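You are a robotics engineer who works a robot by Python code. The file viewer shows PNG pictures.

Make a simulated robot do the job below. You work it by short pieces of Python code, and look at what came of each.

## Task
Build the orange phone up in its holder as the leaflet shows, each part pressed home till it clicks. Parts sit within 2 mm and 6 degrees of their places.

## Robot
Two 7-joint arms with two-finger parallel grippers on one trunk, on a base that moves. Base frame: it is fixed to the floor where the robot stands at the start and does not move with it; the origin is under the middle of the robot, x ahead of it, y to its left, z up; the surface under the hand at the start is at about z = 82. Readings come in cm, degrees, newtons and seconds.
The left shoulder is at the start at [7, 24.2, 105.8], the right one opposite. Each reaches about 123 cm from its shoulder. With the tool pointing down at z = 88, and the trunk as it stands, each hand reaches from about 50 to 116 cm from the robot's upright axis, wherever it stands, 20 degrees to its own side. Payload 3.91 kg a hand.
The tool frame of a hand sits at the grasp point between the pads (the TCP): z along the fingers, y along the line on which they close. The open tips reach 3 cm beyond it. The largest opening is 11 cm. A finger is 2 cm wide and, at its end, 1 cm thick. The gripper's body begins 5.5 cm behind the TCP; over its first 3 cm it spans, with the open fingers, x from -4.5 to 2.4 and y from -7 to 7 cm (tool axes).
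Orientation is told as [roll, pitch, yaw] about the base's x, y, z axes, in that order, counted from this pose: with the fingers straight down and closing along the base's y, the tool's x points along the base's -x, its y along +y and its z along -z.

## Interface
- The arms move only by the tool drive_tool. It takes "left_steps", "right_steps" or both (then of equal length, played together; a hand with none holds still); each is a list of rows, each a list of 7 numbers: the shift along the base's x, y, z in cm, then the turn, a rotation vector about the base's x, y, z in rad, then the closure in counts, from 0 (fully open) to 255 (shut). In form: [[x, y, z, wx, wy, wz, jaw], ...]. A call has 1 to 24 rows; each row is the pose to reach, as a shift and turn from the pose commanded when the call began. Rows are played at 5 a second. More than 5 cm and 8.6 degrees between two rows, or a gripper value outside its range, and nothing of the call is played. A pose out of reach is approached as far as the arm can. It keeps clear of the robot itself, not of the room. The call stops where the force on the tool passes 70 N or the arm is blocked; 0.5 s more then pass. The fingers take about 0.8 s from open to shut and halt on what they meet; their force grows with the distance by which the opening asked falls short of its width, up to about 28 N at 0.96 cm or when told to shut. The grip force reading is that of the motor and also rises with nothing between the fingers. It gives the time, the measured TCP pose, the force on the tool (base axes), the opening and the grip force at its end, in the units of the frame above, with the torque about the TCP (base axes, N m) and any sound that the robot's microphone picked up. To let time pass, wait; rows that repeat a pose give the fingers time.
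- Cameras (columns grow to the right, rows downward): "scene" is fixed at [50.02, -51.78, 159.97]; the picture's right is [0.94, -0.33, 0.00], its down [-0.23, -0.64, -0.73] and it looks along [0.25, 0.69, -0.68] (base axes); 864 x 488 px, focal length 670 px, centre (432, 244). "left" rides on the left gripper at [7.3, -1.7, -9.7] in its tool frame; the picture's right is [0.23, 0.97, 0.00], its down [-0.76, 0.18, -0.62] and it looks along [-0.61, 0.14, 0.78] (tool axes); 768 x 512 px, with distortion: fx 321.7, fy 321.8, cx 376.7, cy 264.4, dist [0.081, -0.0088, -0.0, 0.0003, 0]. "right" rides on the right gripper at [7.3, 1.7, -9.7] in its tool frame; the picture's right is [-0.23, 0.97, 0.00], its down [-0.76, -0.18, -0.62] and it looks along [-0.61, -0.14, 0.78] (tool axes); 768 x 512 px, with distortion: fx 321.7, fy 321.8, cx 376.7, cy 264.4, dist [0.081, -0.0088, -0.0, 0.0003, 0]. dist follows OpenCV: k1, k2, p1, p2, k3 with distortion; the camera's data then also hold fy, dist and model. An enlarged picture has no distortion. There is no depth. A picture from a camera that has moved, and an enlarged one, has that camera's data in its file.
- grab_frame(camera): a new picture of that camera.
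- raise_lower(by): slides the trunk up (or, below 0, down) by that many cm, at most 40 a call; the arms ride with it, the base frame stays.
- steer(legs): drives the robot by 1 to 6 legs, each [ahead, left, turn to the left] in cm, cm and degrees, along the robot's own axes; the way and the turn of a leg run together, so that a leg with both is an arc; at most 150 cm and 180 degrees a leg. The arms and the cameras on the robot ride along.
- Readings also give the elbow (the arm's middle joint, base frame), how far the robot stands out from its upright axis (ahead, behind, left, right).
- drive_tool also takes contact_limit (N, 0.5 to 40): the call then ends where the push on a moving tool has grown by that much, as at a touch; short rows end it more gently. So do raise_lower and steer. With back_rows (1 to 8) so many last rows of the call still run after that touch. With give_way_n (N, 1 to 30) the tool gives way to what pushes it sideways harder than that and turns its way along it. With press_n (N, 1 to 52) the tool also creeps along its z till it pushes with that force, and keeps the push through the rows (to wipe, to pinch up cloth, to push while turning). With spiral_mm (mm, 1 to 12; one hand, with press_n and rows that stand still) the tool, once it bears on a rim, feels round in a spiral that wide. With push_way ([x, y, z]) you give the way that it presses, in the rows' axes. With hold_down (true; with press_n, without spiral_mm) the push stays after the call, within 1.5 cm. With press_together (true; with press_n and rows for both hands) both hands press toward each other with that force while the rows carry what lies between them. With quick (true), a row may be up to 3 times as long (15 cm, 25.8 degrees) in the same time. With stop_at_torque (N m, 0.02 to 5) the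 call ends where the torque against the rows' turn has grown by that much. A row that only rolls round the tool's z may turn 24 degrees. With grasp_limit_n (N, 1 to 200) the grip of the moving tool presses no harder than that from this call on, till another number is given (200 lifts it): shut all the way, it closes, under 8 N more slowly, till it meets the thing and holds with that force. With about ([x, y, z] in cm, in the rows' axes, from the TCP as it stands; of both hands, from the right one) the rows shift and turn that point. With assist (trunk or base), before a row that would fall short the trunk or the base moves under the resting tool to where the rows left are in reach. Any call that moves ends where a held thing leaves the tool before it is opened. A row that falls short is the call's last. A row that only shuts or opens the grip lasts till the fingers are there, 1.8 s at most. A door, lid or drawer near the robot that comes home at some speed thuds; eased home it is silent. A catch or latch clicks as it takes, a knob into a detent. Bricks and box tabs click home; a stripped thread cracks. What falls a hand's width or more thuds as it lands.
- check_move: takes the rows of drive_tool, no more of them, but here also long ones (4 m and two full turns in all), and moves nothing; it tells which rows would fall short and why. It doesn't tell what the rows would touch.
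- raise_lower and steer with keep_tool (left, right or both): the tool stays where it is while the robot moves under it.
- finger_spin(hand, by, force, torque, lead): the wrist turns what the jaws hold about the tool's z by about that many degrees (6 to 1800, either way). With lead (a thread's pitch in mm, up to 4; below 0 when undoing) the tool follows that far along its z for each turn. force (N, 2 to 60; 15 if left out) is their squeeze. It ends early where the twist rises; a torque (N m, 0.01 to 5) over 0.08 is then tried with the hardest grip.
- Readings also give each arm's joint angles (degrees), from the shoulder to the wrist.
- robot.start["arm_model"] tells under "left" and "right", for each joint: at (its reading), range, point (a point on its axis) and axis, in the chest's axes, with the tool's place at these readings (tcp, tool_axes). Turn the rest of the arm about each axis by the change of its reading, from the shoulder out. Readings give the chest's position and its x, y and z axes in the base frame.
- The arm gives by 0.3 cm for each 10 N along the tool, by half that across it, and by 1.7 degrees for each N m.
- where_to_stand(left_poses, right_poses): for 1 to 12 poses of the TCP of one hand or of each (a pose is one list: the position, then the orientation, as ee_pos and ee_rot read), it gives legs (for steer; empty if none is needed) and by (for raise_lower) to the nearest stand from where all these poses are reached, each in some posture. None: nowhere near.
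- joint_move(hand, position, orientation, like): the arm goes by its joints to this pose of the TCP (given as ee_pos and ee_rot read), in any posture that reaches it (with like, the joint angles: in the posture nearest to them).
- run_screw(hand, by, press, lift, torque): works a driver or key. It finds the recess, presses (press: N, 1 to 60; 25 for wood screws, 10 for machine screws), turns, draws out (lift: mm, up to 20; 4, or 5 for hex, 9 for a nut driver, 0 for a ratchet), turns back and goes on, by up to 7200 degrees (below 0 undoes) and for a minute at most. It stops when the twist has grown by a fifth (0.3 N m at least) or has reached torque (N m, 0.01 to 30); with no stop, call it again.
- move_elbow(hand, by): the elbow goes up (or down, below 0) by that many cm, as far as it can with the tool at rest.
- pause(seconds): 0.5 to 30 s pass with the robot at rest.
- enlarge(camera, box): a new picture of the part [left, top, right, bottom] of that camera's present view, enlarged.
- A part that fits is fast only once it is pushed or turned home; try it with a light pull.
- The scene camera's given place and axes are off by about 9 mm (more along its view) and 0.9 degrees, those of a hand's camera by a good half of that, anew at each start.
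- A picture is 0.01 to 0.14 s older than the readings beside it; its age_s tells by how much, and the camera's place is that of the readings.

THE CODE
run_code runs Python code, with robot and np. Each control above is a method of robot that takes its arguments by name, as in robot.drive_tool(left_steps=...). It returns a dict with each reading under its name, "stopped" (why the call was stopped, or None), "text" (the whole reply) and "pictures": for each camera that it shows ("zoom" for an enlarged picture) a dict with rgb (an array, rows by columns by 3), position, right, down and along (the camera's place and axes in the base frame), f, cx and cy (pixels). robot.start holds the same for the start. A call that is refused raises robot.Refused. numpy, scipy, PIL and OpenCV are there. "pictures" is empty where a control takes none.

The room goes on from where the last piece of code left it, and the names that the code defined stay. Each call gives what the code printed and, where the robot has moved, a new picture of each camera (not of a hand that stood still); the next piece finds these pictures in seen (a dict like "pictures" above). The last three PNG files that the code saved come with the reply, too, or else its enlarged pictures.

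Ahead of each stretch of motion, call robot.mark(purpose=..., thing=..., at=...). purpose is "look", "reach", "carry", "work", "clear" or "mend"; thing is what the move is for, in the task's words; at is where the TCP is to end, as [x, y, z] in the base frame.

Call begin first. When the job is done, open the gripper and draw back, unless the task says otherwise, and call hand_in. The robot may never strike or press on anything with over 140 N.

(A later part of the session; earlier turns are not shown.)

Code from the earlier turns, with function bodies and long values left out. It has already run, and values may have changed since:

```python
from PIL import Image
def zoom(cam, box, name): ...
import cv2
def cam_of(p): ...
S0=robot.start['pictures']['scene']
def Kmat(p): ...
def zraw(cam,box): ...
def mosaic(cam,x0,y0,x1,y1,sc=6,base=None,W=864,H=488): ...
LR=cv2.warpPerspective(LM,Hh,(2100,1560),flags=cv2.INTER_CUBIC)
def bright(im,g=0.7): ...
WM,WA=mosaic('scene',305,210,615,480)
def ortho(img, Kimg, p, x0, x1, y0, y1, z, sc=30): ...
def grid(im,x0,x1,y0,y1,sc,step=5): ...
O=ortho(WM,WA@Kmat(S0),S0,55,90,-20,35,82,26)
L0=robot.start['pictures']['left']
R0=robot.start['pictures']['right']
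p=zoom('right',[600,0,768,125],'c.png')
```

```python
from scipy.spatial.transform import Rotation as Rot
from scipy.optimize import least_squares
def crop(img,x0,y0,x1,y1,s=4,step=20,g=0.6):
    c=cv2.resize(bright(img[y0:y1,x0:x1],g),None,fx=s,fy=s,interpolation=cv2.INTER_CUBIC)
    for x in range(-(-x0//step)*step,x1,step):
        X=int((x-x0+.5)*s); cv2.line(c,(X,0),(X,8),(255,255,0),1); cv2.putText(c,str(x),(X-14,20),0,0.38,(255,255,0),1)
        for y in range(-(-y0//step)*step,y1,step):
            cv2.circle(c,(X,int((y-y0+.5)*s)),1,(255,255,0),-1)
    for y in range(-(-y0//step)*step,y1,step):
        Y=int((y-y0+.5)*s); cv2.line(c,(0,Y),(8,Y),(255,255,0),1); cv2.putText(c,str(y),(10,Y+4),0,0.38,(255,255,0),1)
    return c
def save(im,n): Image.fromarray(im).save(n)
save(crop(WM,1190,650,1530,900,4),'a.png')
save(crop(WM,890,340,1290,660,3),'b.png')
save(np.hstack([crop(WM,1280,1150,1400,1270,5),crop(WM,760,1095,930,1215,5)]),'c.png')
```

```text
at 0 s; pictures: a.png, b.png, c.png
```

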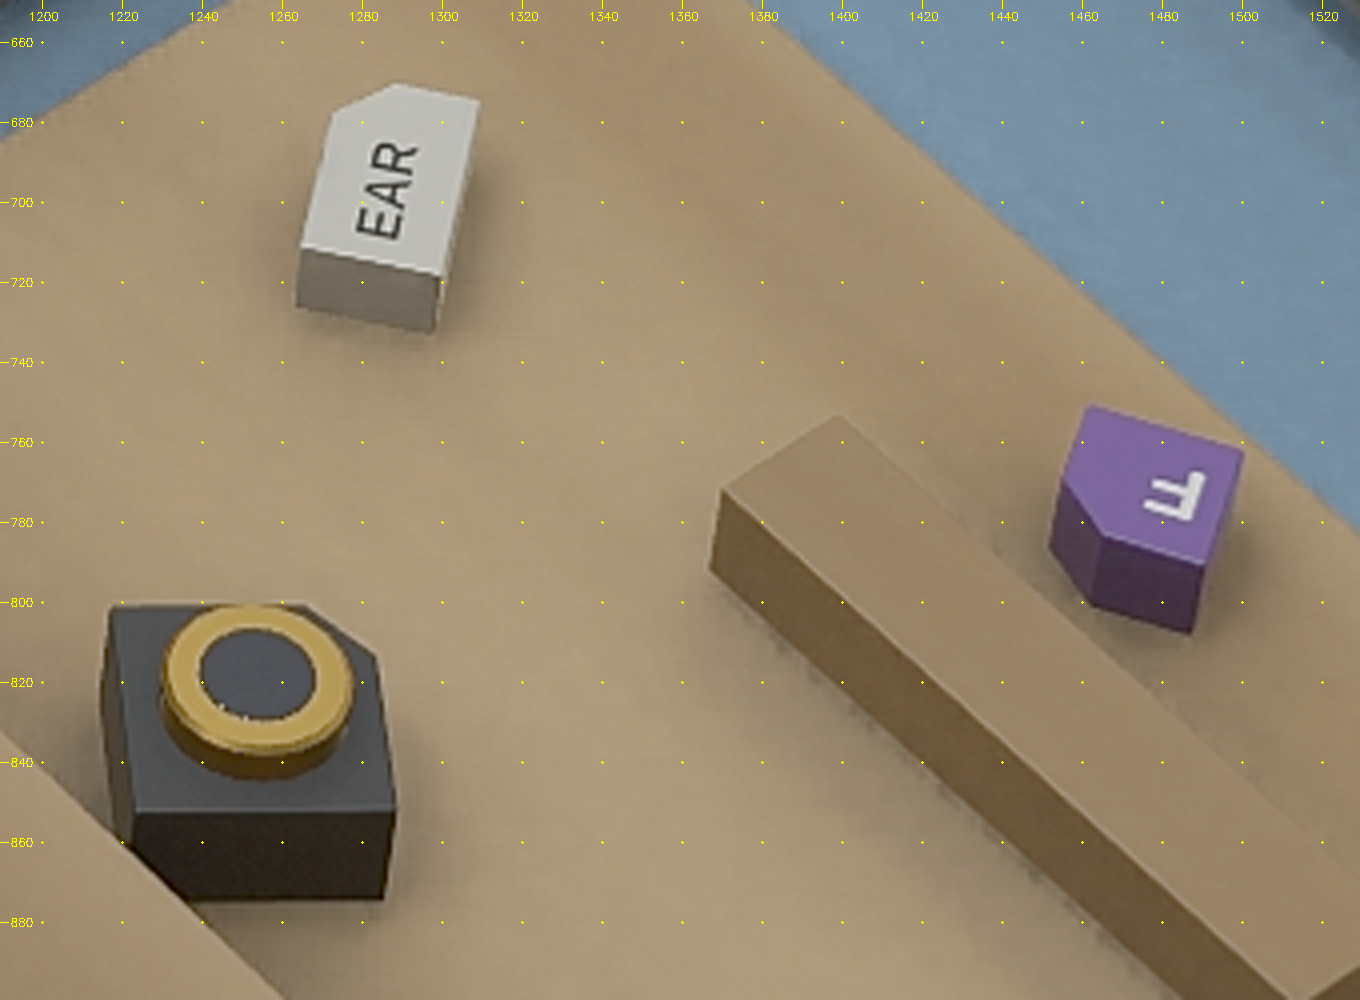

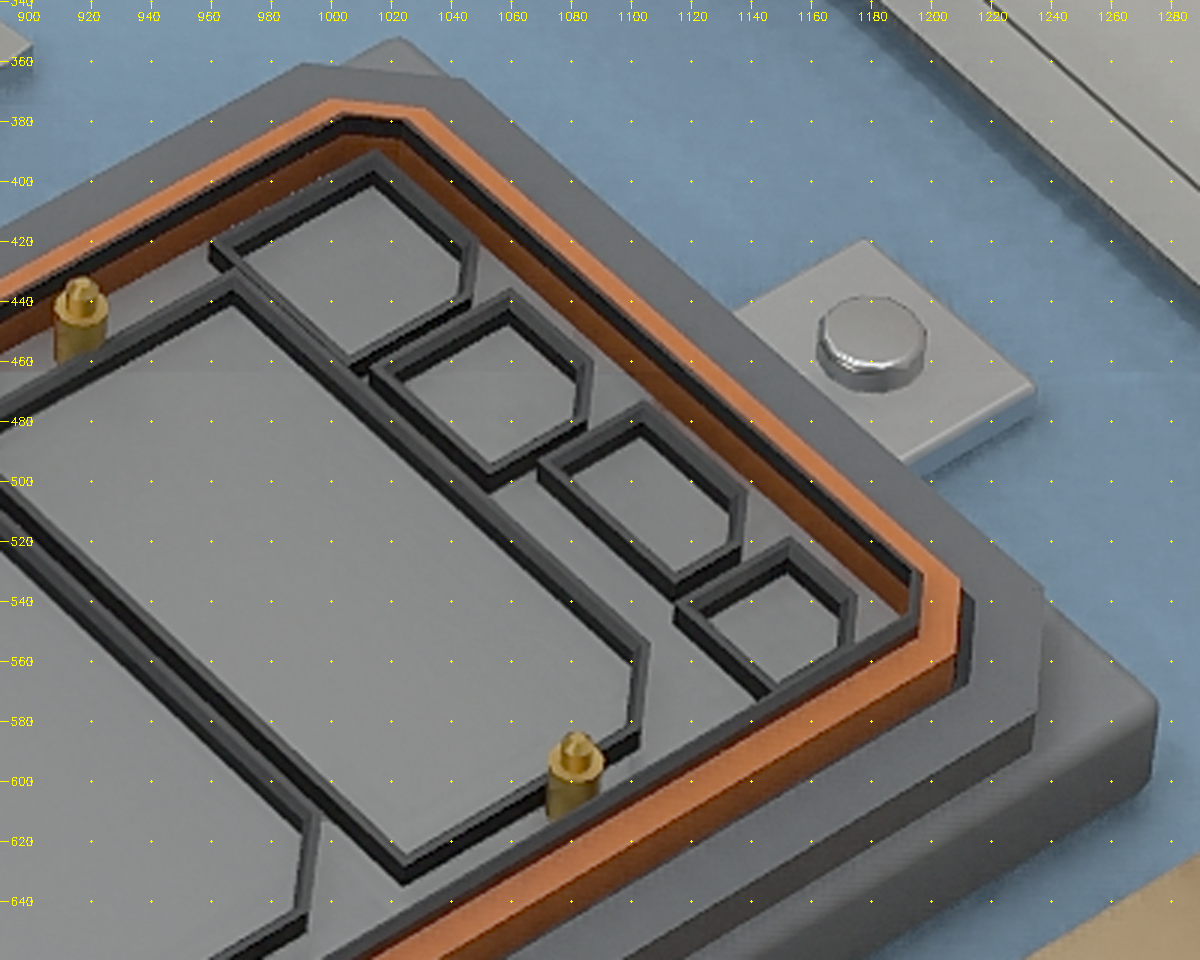

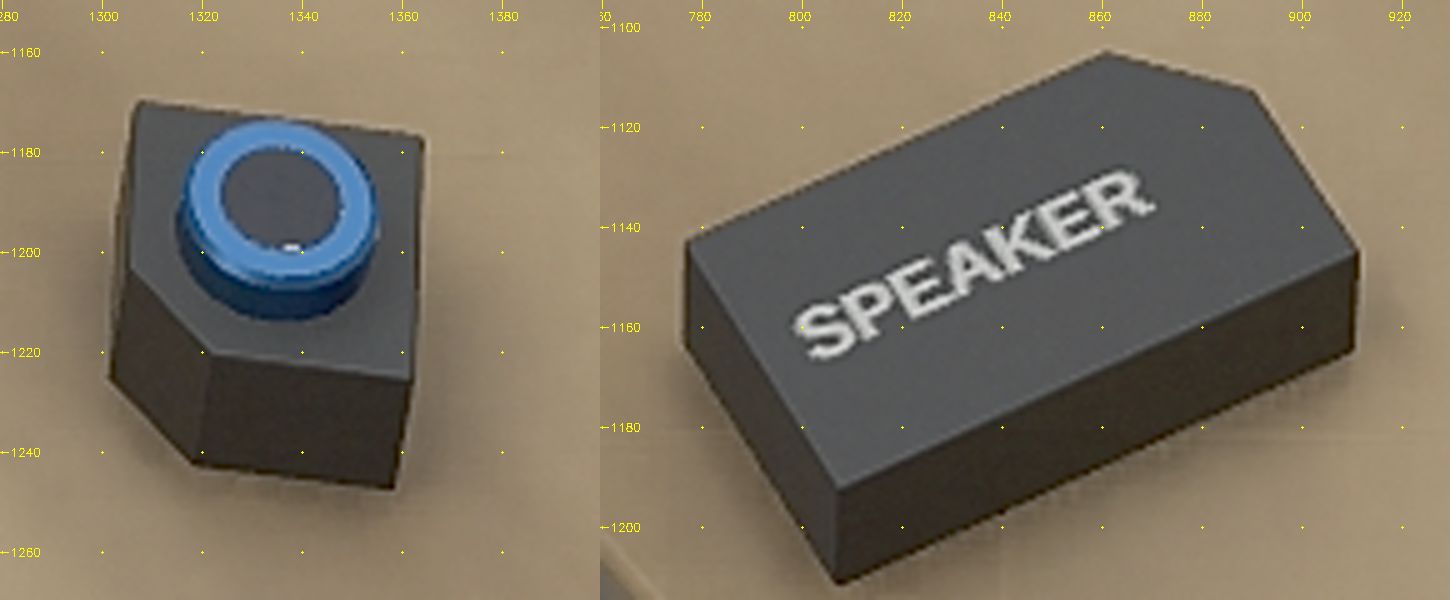

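```python
class View:
    def __init__(s,cam,p,img=None,K=None,tcp=None):
        s.cam=cam; s.pos=np.array(p['position'],float); R=np.array([p['right'],p['down'],p['along']],float)
        U,_,Vt=np.linalg.svd(R); s.R=U@Vt
        s.K=Kmat(p) if K is None else K; s.img=p['rgb'] if img is None else img; s.tcp=tcp; s.d=np.zeros(6)
    def pose(s,corr=None,d=None):
        c=(CORR[s.cam] if corr is None else corr); d=s.d if d is None else d
        R=Rot.from_rotvec(c[:3]).as_matrix()@s.R; pos=s.pos+s.R.T@c[3:6]
        return R@Rot.from_rotvec(d[:3]).as_matrix().T,pos+d[3:]
    def proj(s,P,corr=None,d=None):
        R,pos=s.pose(corr,d); q=(np.atleast_2d(P)-pos)@R.T@s.K.T; return q[:,:2]/q[:,2:]
    def ray(s,px):
        R,pos=s.pose(); px=np.atleast_2d(px); d=np.c_[px,np.ones(len(px))]@np.linalg.inv(s.K).T@R
        return pos,d/np.linalg.norm(d,axis=1)[:,None]
    def onz(s,px,z):
        o,d=s.ray(px); return o+d*((z-o[2])/d[:,2:])
CORR={'scene':np.zeros(6),'left':np.zeros(6),'right':np.zeros(6)}
VS0=View('scene',S0,WM,WA@Kmat(S0))
def Rz(a): return Rot.from_euler('z',a,degrees=True).as_matrix()
def poly(a,b,c): return np.array([[a/2,b/2],[a/2,-b/2+c],[a/2-c,-b/2],[-a/2,-b/2],[-a/2,b/2]])
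def un(pts,x0,y0,s): return {k:((np.array(v)+.5)/s-.5+[x0,y0]) for k,v in pts.items()}
PK={}
PK['gold']=un({'t0':(109,606),'t1':(305,603),'t2':(376,655),'t3':(397,808),'t4':(134,810),'b3':(385,899),'b0':(99,695)},1190,650,4)
PK['ear']=un({'t1':(332,114),'t2':(394,84),'t3':(480,101),'t4':(441,274),'t0':(301,247),'b4':(433,334),'b0':(295,306)},1190,650,4)
PK['F']=un({'t1':(1102,531),'t2':(1060,479),'t3':(1088,405),'t4':(1244,451),'t0':(1204,562),'b0':(1191,635),'b1':(1091,603),'b2':(1049,548)},1190,650,4)
PK['blue']=un({'t1':(212,352),'t2':(129,267),'t3':(137,100),'t4':(425,136),'t0':(413,379),'b0':(394,490),'b1':(194,464),'b2':(109,379)},1280,1150,5)
PK['spk']=un({'t0':(686,241),'t1':(1107,51),'t2':(1254,90),'t3':(1360,251),'t4':(838,488),'b4':(837,586),'b3':(1354,349),'b0':(684,342)},640,1095,5)
def boxpts(q,z0):
    x,y,yaw,a,b,c,h=q; pl=poly(a,b,c); out={}
    for i in range(5):
        w=Rz(yaw)@[*pl[i],0]+[x,y,z0]; out['b%d'%i]=w; out['t%d'%i]=w+[0,0,h]
    return out
def fitbox(V,pk,z0):
    c=V.onz(np.mean(list(pk.values()),0),z0+.5)[0]; best=None
    for y0 in (0,90,180,-90):
        r=least_squares(lambda q:np.concatenate([V.proj(boxpts(q,z0)[k])[0]-v for k,v in pk.items()]),[c[0],c[1],y0,1,1,.3,.6],bounds=([-np.inf]*3+[0]*4,np.inf))
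        if best is None or r.cost<best.cost: best=r
    return best.x,np.sqrt(np.mean(best.fun**2))
np.set_printoptions(precision=3,suppress=True,linewidth=160)
for k in PK: print(k,*fitbox(VS0,PK[k],82.3))
# hand-camera mosaics (undistorted)
def hmos(cam,box,sc=4,tcp=None):
    x0,y0,x1,y1=box; W,H=768,512; w=W/sc;h=H/sc
    ps=[]
    for yy in (np.linspace(y0,y1-h,int(np.ceil((y1-y0-h)/(h*.9)))+1) if y1-y0>h else [y0]):
        for xx in (np.linspace(x0,x1-w,int(np.ceil((x1-x0-w)/(w*.9)))+1) if x1-x0>w else [x0]):
            ps.append(zraw(cam,[float(xx),float(yy),float(min(xx+w,W)),float(min(yy+h,H))]))
    f=321.7*sc
    lo=np.min([[-p['cx']/p['f'],-p['cy']/p['f']] for p in ps],0); hi=np.max([[(W-p['cx'])/p['f'],(H-p['cy'])/p['f']] for p in ps],0)
    K=np.array([[f,0,-lo[0]*f],[0,f,-lo[1]*f],[0,0,1]]); sz=tuple(((hi-lo)*f).astype(int).tolist())
    out=np.zeros((sz[1],sz[0],3),np.uint8)
    for p in ps:
        Hm=K@np.linalg.inv(Kmat(p))
        im=cv2.warpPerspective(p['rgb'],Hm,sz,flags=cv2.INTER_CUBIC); m=cv2.erode(cv2.warpPerspective(np.full((H,W),255,np.uint8),Hm,sz),np.ones((5,5),np.uint8))==255
        out[m]=im[m]
    return View(cam,ps[0],out,K,tcp)
def tcp_of(r,h='left'):
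    return np.array(r[h+'_ee_pos'],float),np.array(r[h+'_ee_rot'],float)
VL0=hmos('left',[0,0,400,240],5,tcp_of(robot.start)); VR0=hmos('right',[560,0,768,200],5,tcp_of(robot.start,'right'))
print(VL0.img.shape,VR0.img.shape)
save(bright(VL0.img[:1000,:1400]),'a.png'); save(bright(VR0.img),'b.png')
print(robot.start['left_ee_pos'],robot.start['left_ee_rot'])
```

```text
gold [81.583  1.772 71.051  1.56   1.579  0.395  0.868] 0.12500078102854967
ear [ 84.277   5.518 145.514   0.875   1.456   0.338   0.571] 0.12231500436606123
F [ 87.531   1.64  228.704   0.945   0.975   0.332   0.683] 0.2942097857561733
blue [ 78.932  -8.332 241.997   1.263   1.275   0.389   0.882] 0.11197091990865483
spk [  69.181   -3.315 -261.704    1.456    2.659    0.49     0.78 ] 0.12777572446567434
(1156, 1892, 3) (945, 992, 3)
[67.27, 34.99, 111.73] [0.0, 0.1, 0.0]
at 0 s; pictures: a.png, b.png
```

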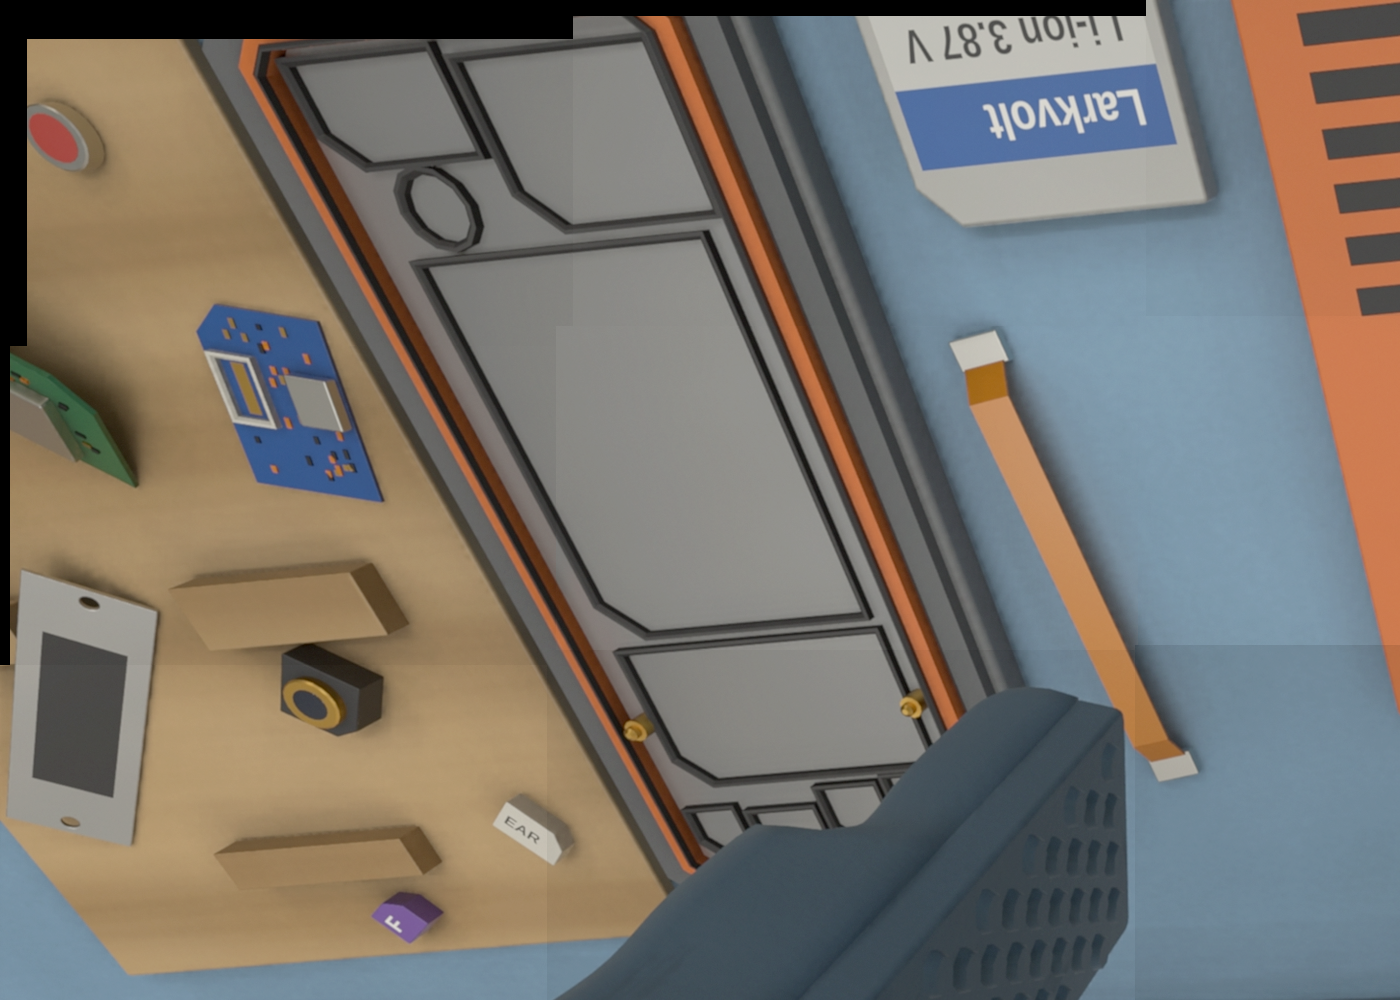

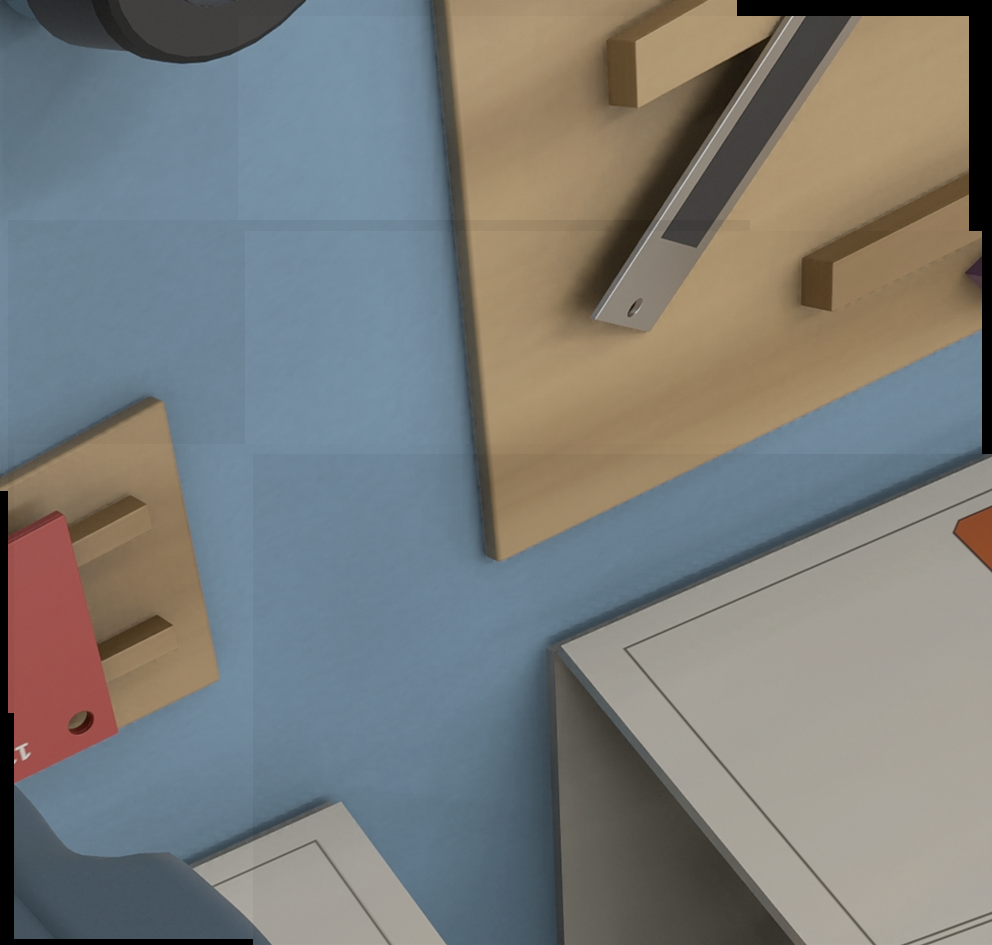

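```python
R_DOWN=np.diag([-1.,1,-1])
def Rtool(rpy): return Rot.from_euler('xyz',rpy,degrees=True).as_matrix()@R_DOWN
T0=tcp_of(robot.start)
VF1=View('left',zraw('left',[150,125,278,210]),tcp=T0); VF2=View('left',zraw('left',[450,195,578,280]),tcp=T0)
def t2w(T,P): return np.atleast_2d(P)@Rtool(T[1]).T+T[0]
def w2t(T,P): return (np.atleast_2d(P)-T[0])@Rtool(T[1])
for V,sg,n in ((VF1,-1,'a.png'),(VF2,1,'b.png')):
    pp=V.proj(t2w(T0,[[1,sg*5.5,3],[-1,sg*5.5,3],[1,sg*6.5,3],[1,sg*5.5,1]])); print(pp)
    im=cv2.resize(bright(V.img,.5),None,fx=2,fy=2,interpolation=cv2.INTER_CUBIC)
    for q in pp: cv2.circle(im,tuple((q*2).astype(int).tolist()),3,(255,0,0),-1)
    save(im,n)
# leaflet geometry
VSs=View('scene',S0)
b0=VSs.onz([441,211],82)[0]; b1=VSs.onz([611,363],82)[0]; print(b0,b1)
e=(b0-b1)/np.linalg.norm(b0-b1)
for px,b in (([516,57.5],b0),([730,181],b1)):
    o,d=VSs.ray(px); t=((b-o)@e)/(d[0]@e); P=o+t*d[0]; print(P,P-b,np.degrees(np.arctan2(np.linalg.norm((P-b)[:2]),(P-b)[2])))
```

```text
[[578.693 272.94 ]
 [581.461 525.543]
 [425.269 240.569]
 [476.918 406.66 ]]
[[294.595 175.391]
 [184.86  378.67 ]
 [414.397 200.669]
 [380.162 329.743]]
[82.734 35.494 82.   ] [94.068 -4.623 82.   ]
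[ 97.112  39.556 107.658] [14.379  4.063 25.658] 30.214030626431292
[108.137  -0.648 108.321] [14.069  3.975 26.321] 29.04849409880774
at 0 s; pictures: a.png, b.png
```

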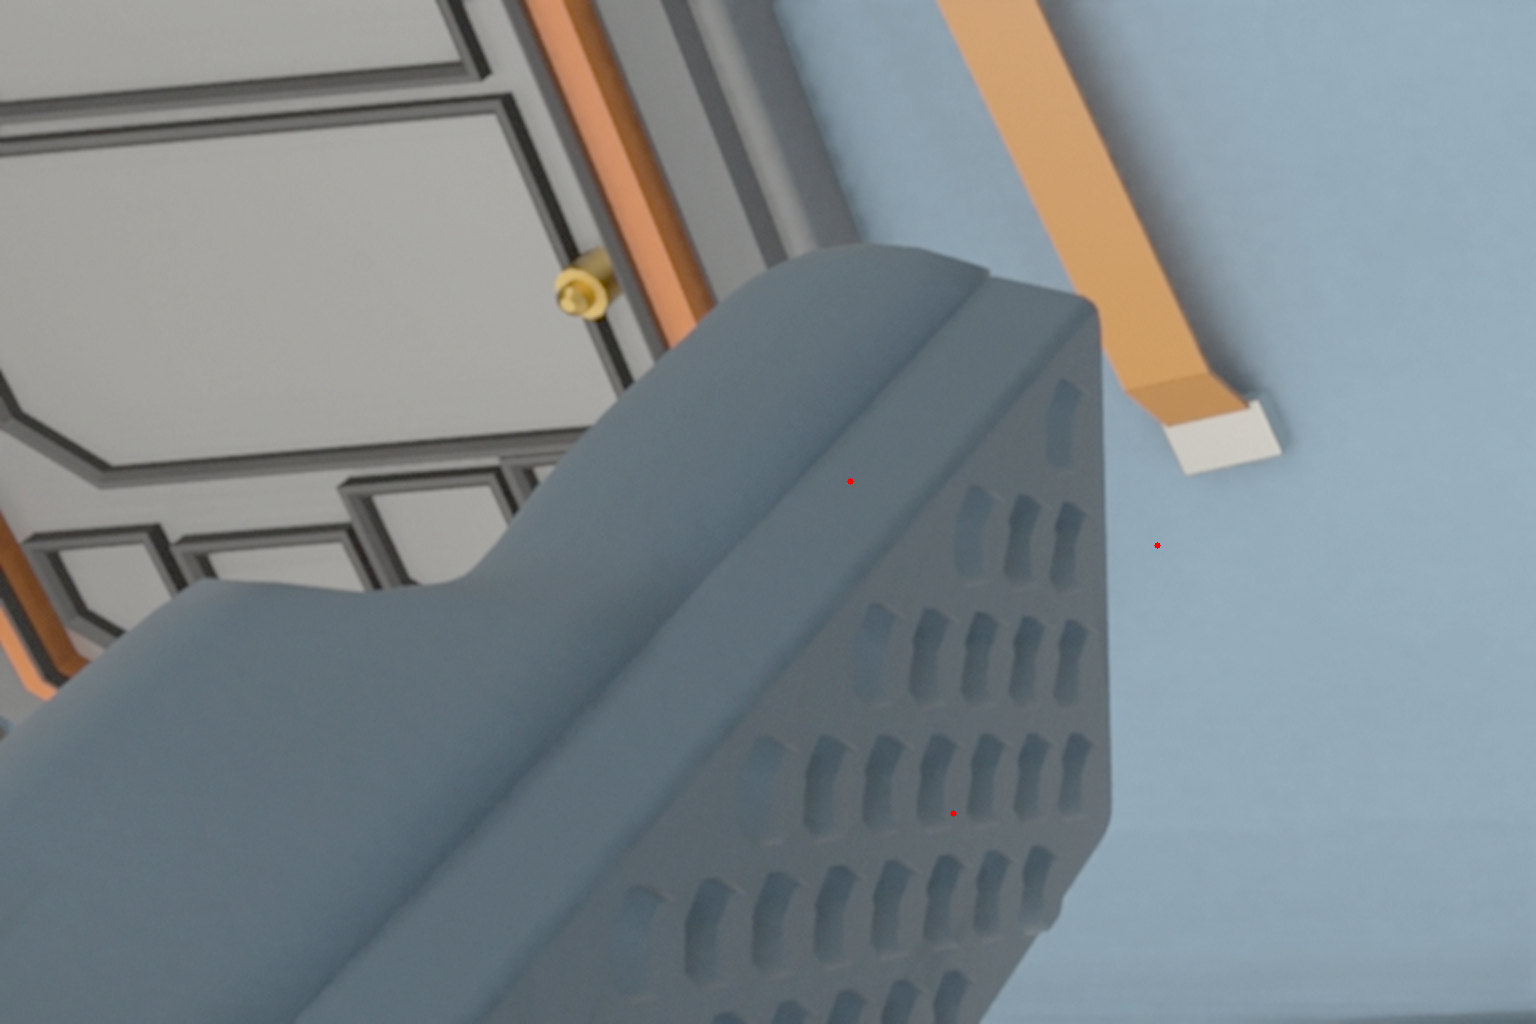

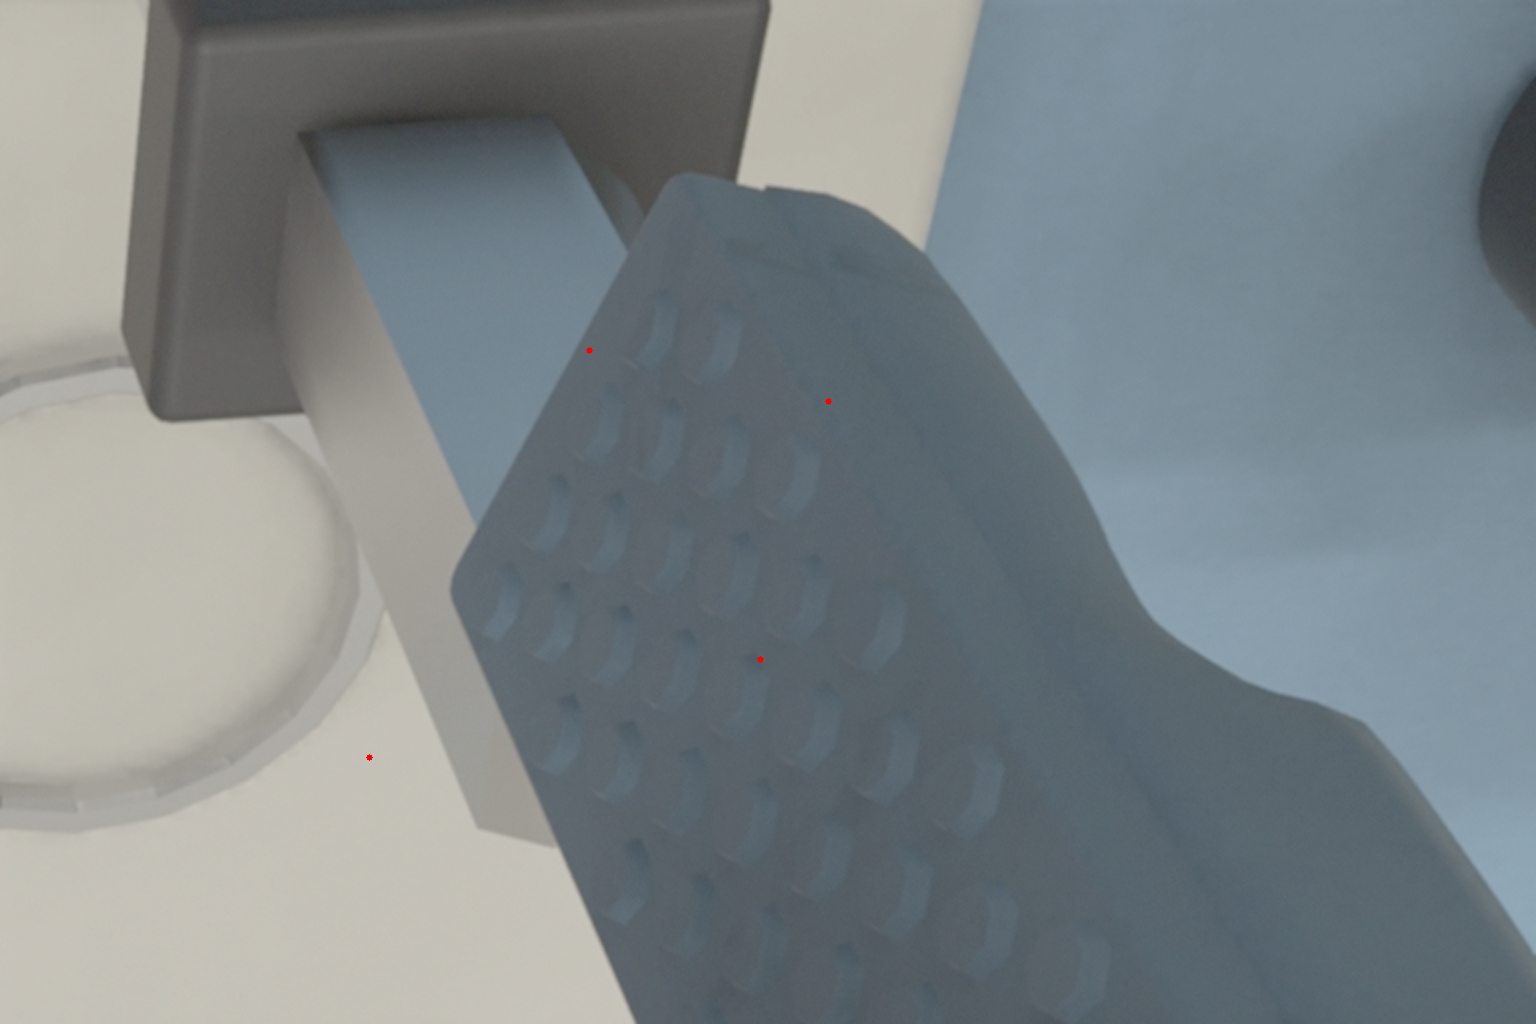

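```python
T0R=tcp_of(robot.start,'right')
VF3=View('right',zraw('right',[180,205,308,290]),tcp=T0R); VF4=View('right',zraw('right',[480,140,608,225]),tcp=T0R)
ims=[]
for V,sg in ((VF3,-1),(VF4,1)):
    pp=V.proj(t2w(T0R,[[1,sg*5.5,3],[-1,sg*5.5,3],[1,sg*6.5,3],[1,sg*5.5,1]])); print(pp)
    im=bright(V.img,.5).copy()
    for q in pp: cv2.circle(im,tuple((q).astype(int).tolist()),3,(255,0,0),-1)
    ims.append(im)
save(np.hstack(ims),'a.png')
print(w2t(T0,VF1.pos), VF1.R@Rtool(T0[1]))
print(w2t(T0R,VF3.pos), VF3.R@Rtool(T0R[1]))
def on_tool_y(V,px,y):
    o,d=V.ray(px); o=w2t(V.tcp,o)[0]; d=d@Rtool(V.tcp[1]); return o+d*((y-o[1])/d[:,1:2])
print(on_tool_y(VF1,np.array([[1099,299],[1112,822],[470,1020]])/2,-5.5))
print(on_tool_y(VF2,np.array([[677,168],[447,587],[637,1022]])/2,5.5))
p=zoom('scene',[620,350,764,450],'b.png'); save(bright(p['rgb'],.5),'b.png')
```

```text
[[446.495 130.329]
 [555.277 331.369]
 [327.177 155.243]
 [362.013 285.473]]
[[152.5   204.754]
 [149.976 453.667]
 [304.34  173.049]
 [252.613 339.892]]
[[ 7.357 -1.66  -9.767]] [[ 0.227  0.974 -0.001]
 [-0.762  0.177 -0.623]
 [-0.607  0.142  0.782]]
[[ 7.497  1.683 -9.77 ]] [[-0.225  0.974 -0.001]
 [-0.762 -0.176 -0.623]
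 [-0.607 -0.139  0.782]]
[[ 2.063 -5.5    2.439]
 [ 0.223 -5.5    2.466]
 [ 2.011 -5.5   -2.011]]
[[ 1.765  5.5    3.07 ]
 [-0.197  5.5    3.102]
 [-0.239  5.5    0.505]]
at 0 s; pictures: a.png, b.png
```

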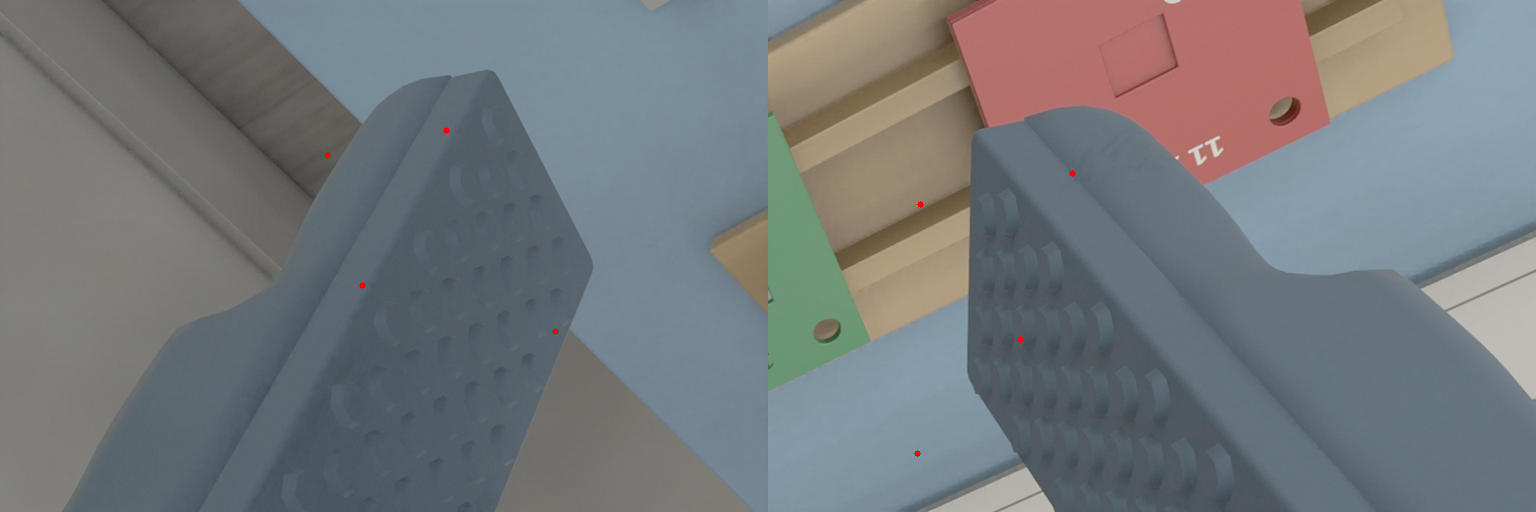

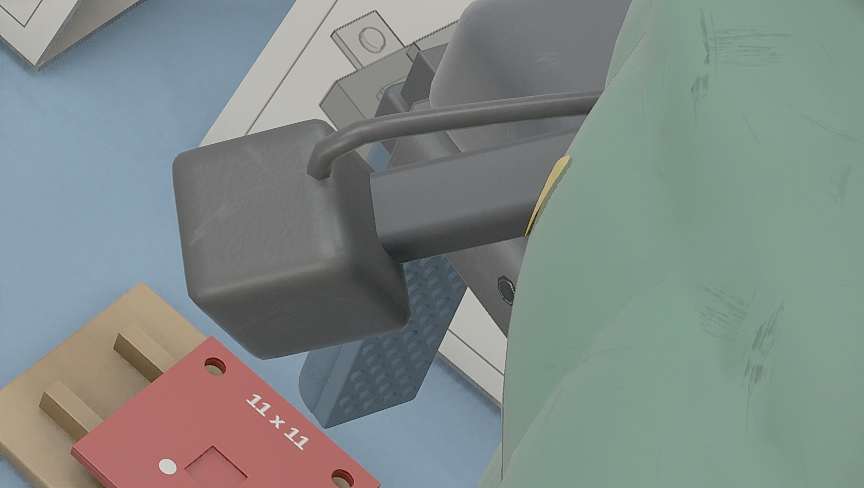

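```python
def tri(obs):
    A=np.zeros((3,3));b=np.zeros(3);rs=[]
    for V,px in obs:
        o,d=V.ray(px); d=d[0]; M=np.eye(3)-np.outer(d,d); A+=M; b+=M@o; rs.append((M,o))
    P=np.linalg.solve(A,b); return P,[round(float(np.linalg.norm(M@(P-o))),3) for M,o in rs]
VLs=View('left',L0)
def undist(px): return cv2.undistortPoints(np.array([[px]],float),Kmat(L0),L0['dist'],P=Kmat(L0))[0,0]
print('post base',tri([(VSs,[376,181]),(VLs,undist([465,168]))]))
print('collar',tri([(VSs,[375,137]),(VLs,undist([486,208]))]))
for z in (95,100,105): print(z,VSs.onz([372,85],z))
print('scope foot',tri([(VSs,[358,133]),(VLs,undist([598,207]))]))
print('eyepiece',tri([(VSs,[281,20]),(VLs,undist([670,230]))]),tri([(VSs,[281,20]),(VLs,undist([750,220]))]))
STATE={'r':robot.start}
def cur(h='left'): return tcp_of(STATE['r'],h)
def jaw(g): return float(np.clip(255*(1-g/11.0),0,255))
JAW={'left':0.,'right':0.}
def Rrpy(rpy): return Rot.from_euler('xyz',rpy,degrees=True)
def plan(wps,h='left',n=None,v=2.2,w=6.0,start=None):
    """wps: list of (pos, rpy or None, gap or None); smooth rows through them"""
    p0,e0=start or cur(h); R0=Rrpy(e0)
    P=[p0];E=[np.array(e0,float)];J=[JAW[h]]
    for p,e,g in wps:
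        P.append(np.array(p,float)); E.append(E[-1] if e is None else np.array(e,float)); J.append(J[-1] if g is None else jaw(g))
    P=np.array(P);E=np.array(E);J=np.array(J)
    if E[0,2]>150: E[0,2]-=360; E[:,2]=np.where(E[:,2]>150,E[:,2]-360,E[:,2])
    L=np.maximum(np.linalg.norm(np.diff(P,axis=0),axis=1)/v,np.linalg.norm(np.diff(E,axis=0),axis=1)/w)+1e-6
    s=np.r_[0,np.cumsum(L)]; n=n or int(np.clip(np.ceil(s[-1])+1,3,24))
    vel=np.minimum(np.minimum(np.arange(n)+.7,np.arange(n)[::-1]+.5),2.0); t=np.cumsum(vel)/vel.sum()*s[-1]
    rows=[]
    for tt in t:
        p=np.array([np.interp(tt,s,P[:,i]) for i in range(3)]); e=np.array([np.interp(tt,s,E[:,i]) for i in range(3)])
        rows.append([*(p-p0),*(Rrpy(e)*R0.inv()).as_rotvec(),float(np.interp(tt,s,J))])
    return [[float(x) for x in r] for r in rows]
def show(r,h='left'):
    print('t',r['time_s'],'stop',r['stopped'],'| pos',r[h+'_ee_pos'],'rot',r[h+'_ee_rot'],'F',r[h+'_wrist_force'],'T',r[h+'_ft_torque'],'gap',r[h+'_finger_gap'],'gF',r[h+'_finger_force'])
    ex={k:v for k,v in r.items() if k not in robot.start}
    if ex: print('   extra',ex)
    for l in r['text'].split('\n'):
        if any(w in l.lower() for w in ('sound','click','thud','heard','short')): print('   !!',l)
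def drive(rows,h='left',**kw):
    r=robot.drive_tool(**{h+'_steps':rows},**kw); STATE['r']=r; JAW[h]=rows[-1][6]; show(r,h); return r
def go(wps,h='left',n=None,v=2.2,w=6.0,**kw): return drive(plan(wps,h,n,v,w),h,**kw)
rows=plan([([70,23,107],[0,0,8],10),([74,15,98],[0,0,20],9)])
print(len(rows)); print(robot.check_move(left_steps=rows)['text'])
```

```text
post base (array([73.555, 47.904, 81.893]), [0.563, 0.563])
collar (array([74.057, 48.385, 91.313]), [0.616, 0.616])
95 [[77.744 60.76  95.   ]]
100 [[ 75.61   52.099 100.   ]]
105 [[ 73.477  43.438 105.   ]]
scope foot (array([75.899, 70.086, 78.535]), [0.322, 0.322])
eyepiece (array([ 59.266,  31.352, 123.254]), [0.021, 0.021]) (array([ 59.2  ,  30.277, 123.755]), [0.038, 0.038])
13
every row is in reach
at 0 s; pictures: scene
```

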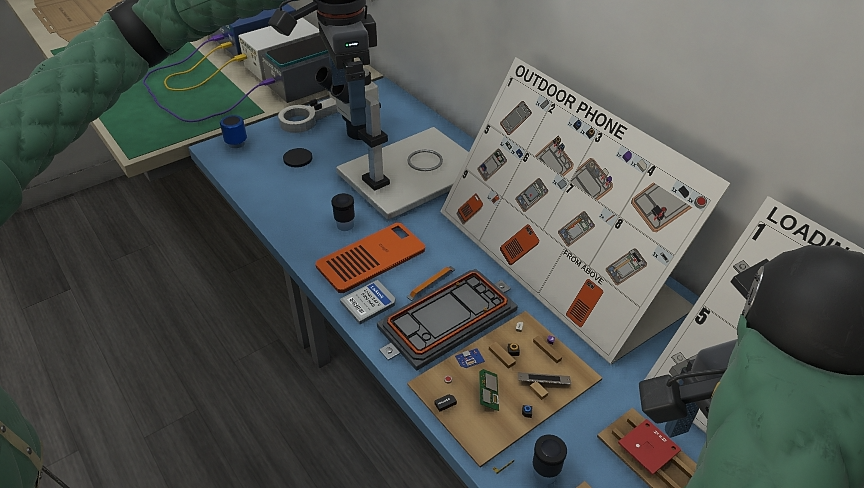

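```python
robot.mark(purpose='reach',thing='gold-ringed camera',at=[82,2.5,86])
r=drive(rows)
print(r['text'])
T1=cur()
VL1=hmos('left',[30,0,740,350],4,T1); print(VL1.img.shape, w2t(T1,VL1.pos), VL1.R@Rtool(T1[1]))
save(bright(VL1.img[:,:1400]),'a.png'); save(bright(VL1.img[:,1200:]),'b.png')
```

```text
t 3.7 stop None | pos [73.82, 14.97, 98.14] rot [0.2, 0.1, 19.9] F [-0.7, 0.0, -0.9] T [0.0, 0.03, 0.02] gap 9.21 gF 0.1
   extra {"left joints allow a turn about the tool's z of": [250.0, -90.0]}
time_s: 3.7
left_ee_pos: [73.82, 14.97, 98.14]
left_ee_rot: [0.2, 0.1, 19.9]
left_wrist_force: [-0.7, 0.0, -0.9]
left_ft_torque: [0.0, 0.03, 0.02]
left_finger_gap: 9.21
left_finger_force: 0.1
left_joint angles: [97.1, 43.1, -85.7, 107.8, 97.2, -97.0, 85.2]
left_elbow: [48.42, 58.49, 111.3]
right_ee_pos: [82.08, -33.89, 110.17]
right_ee_rot: [0.0, 0.1, 0.0]
right_wrist_force: [0.4, 0.2, 0.3]
right_ft_torque: [0.01, -0.01, -0.02]
right_finger_gap: 10.98
right_finger_force: 0.0
right_joint angles: [91.6, 47.9, -65.4, 91.0, -88.7, 115.5, -136.5]
right_elbow: [45.81, -61.96, 108.19]
left joints allow a turn about the tool's z of: [250.0, -90.0]
trunk travel left (down, up): [-50.3, 43.7]
robot x, y, heading: [-0.2, 0.07, -0.1]
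stands out: [88.8, 27.0, 66.6, 71.8]
chest position: [1.15, -0.03, 105.72]
chest axes: [[0.9999, -0.0001, -0.0103], [0.0001, 1.0, 0.0007], [0.0103, -0.0007, 0.9999]]
(1356, 2706, 3) [[ 7.21  -1.68  -9.743]] [[ 0.228  0.974 -0.   ]
 [-0.761  0.178 -0.624]
 [-0.608  0.143  0.781]]
at 4 s; pictures: scene, left, a.png, b.png
```

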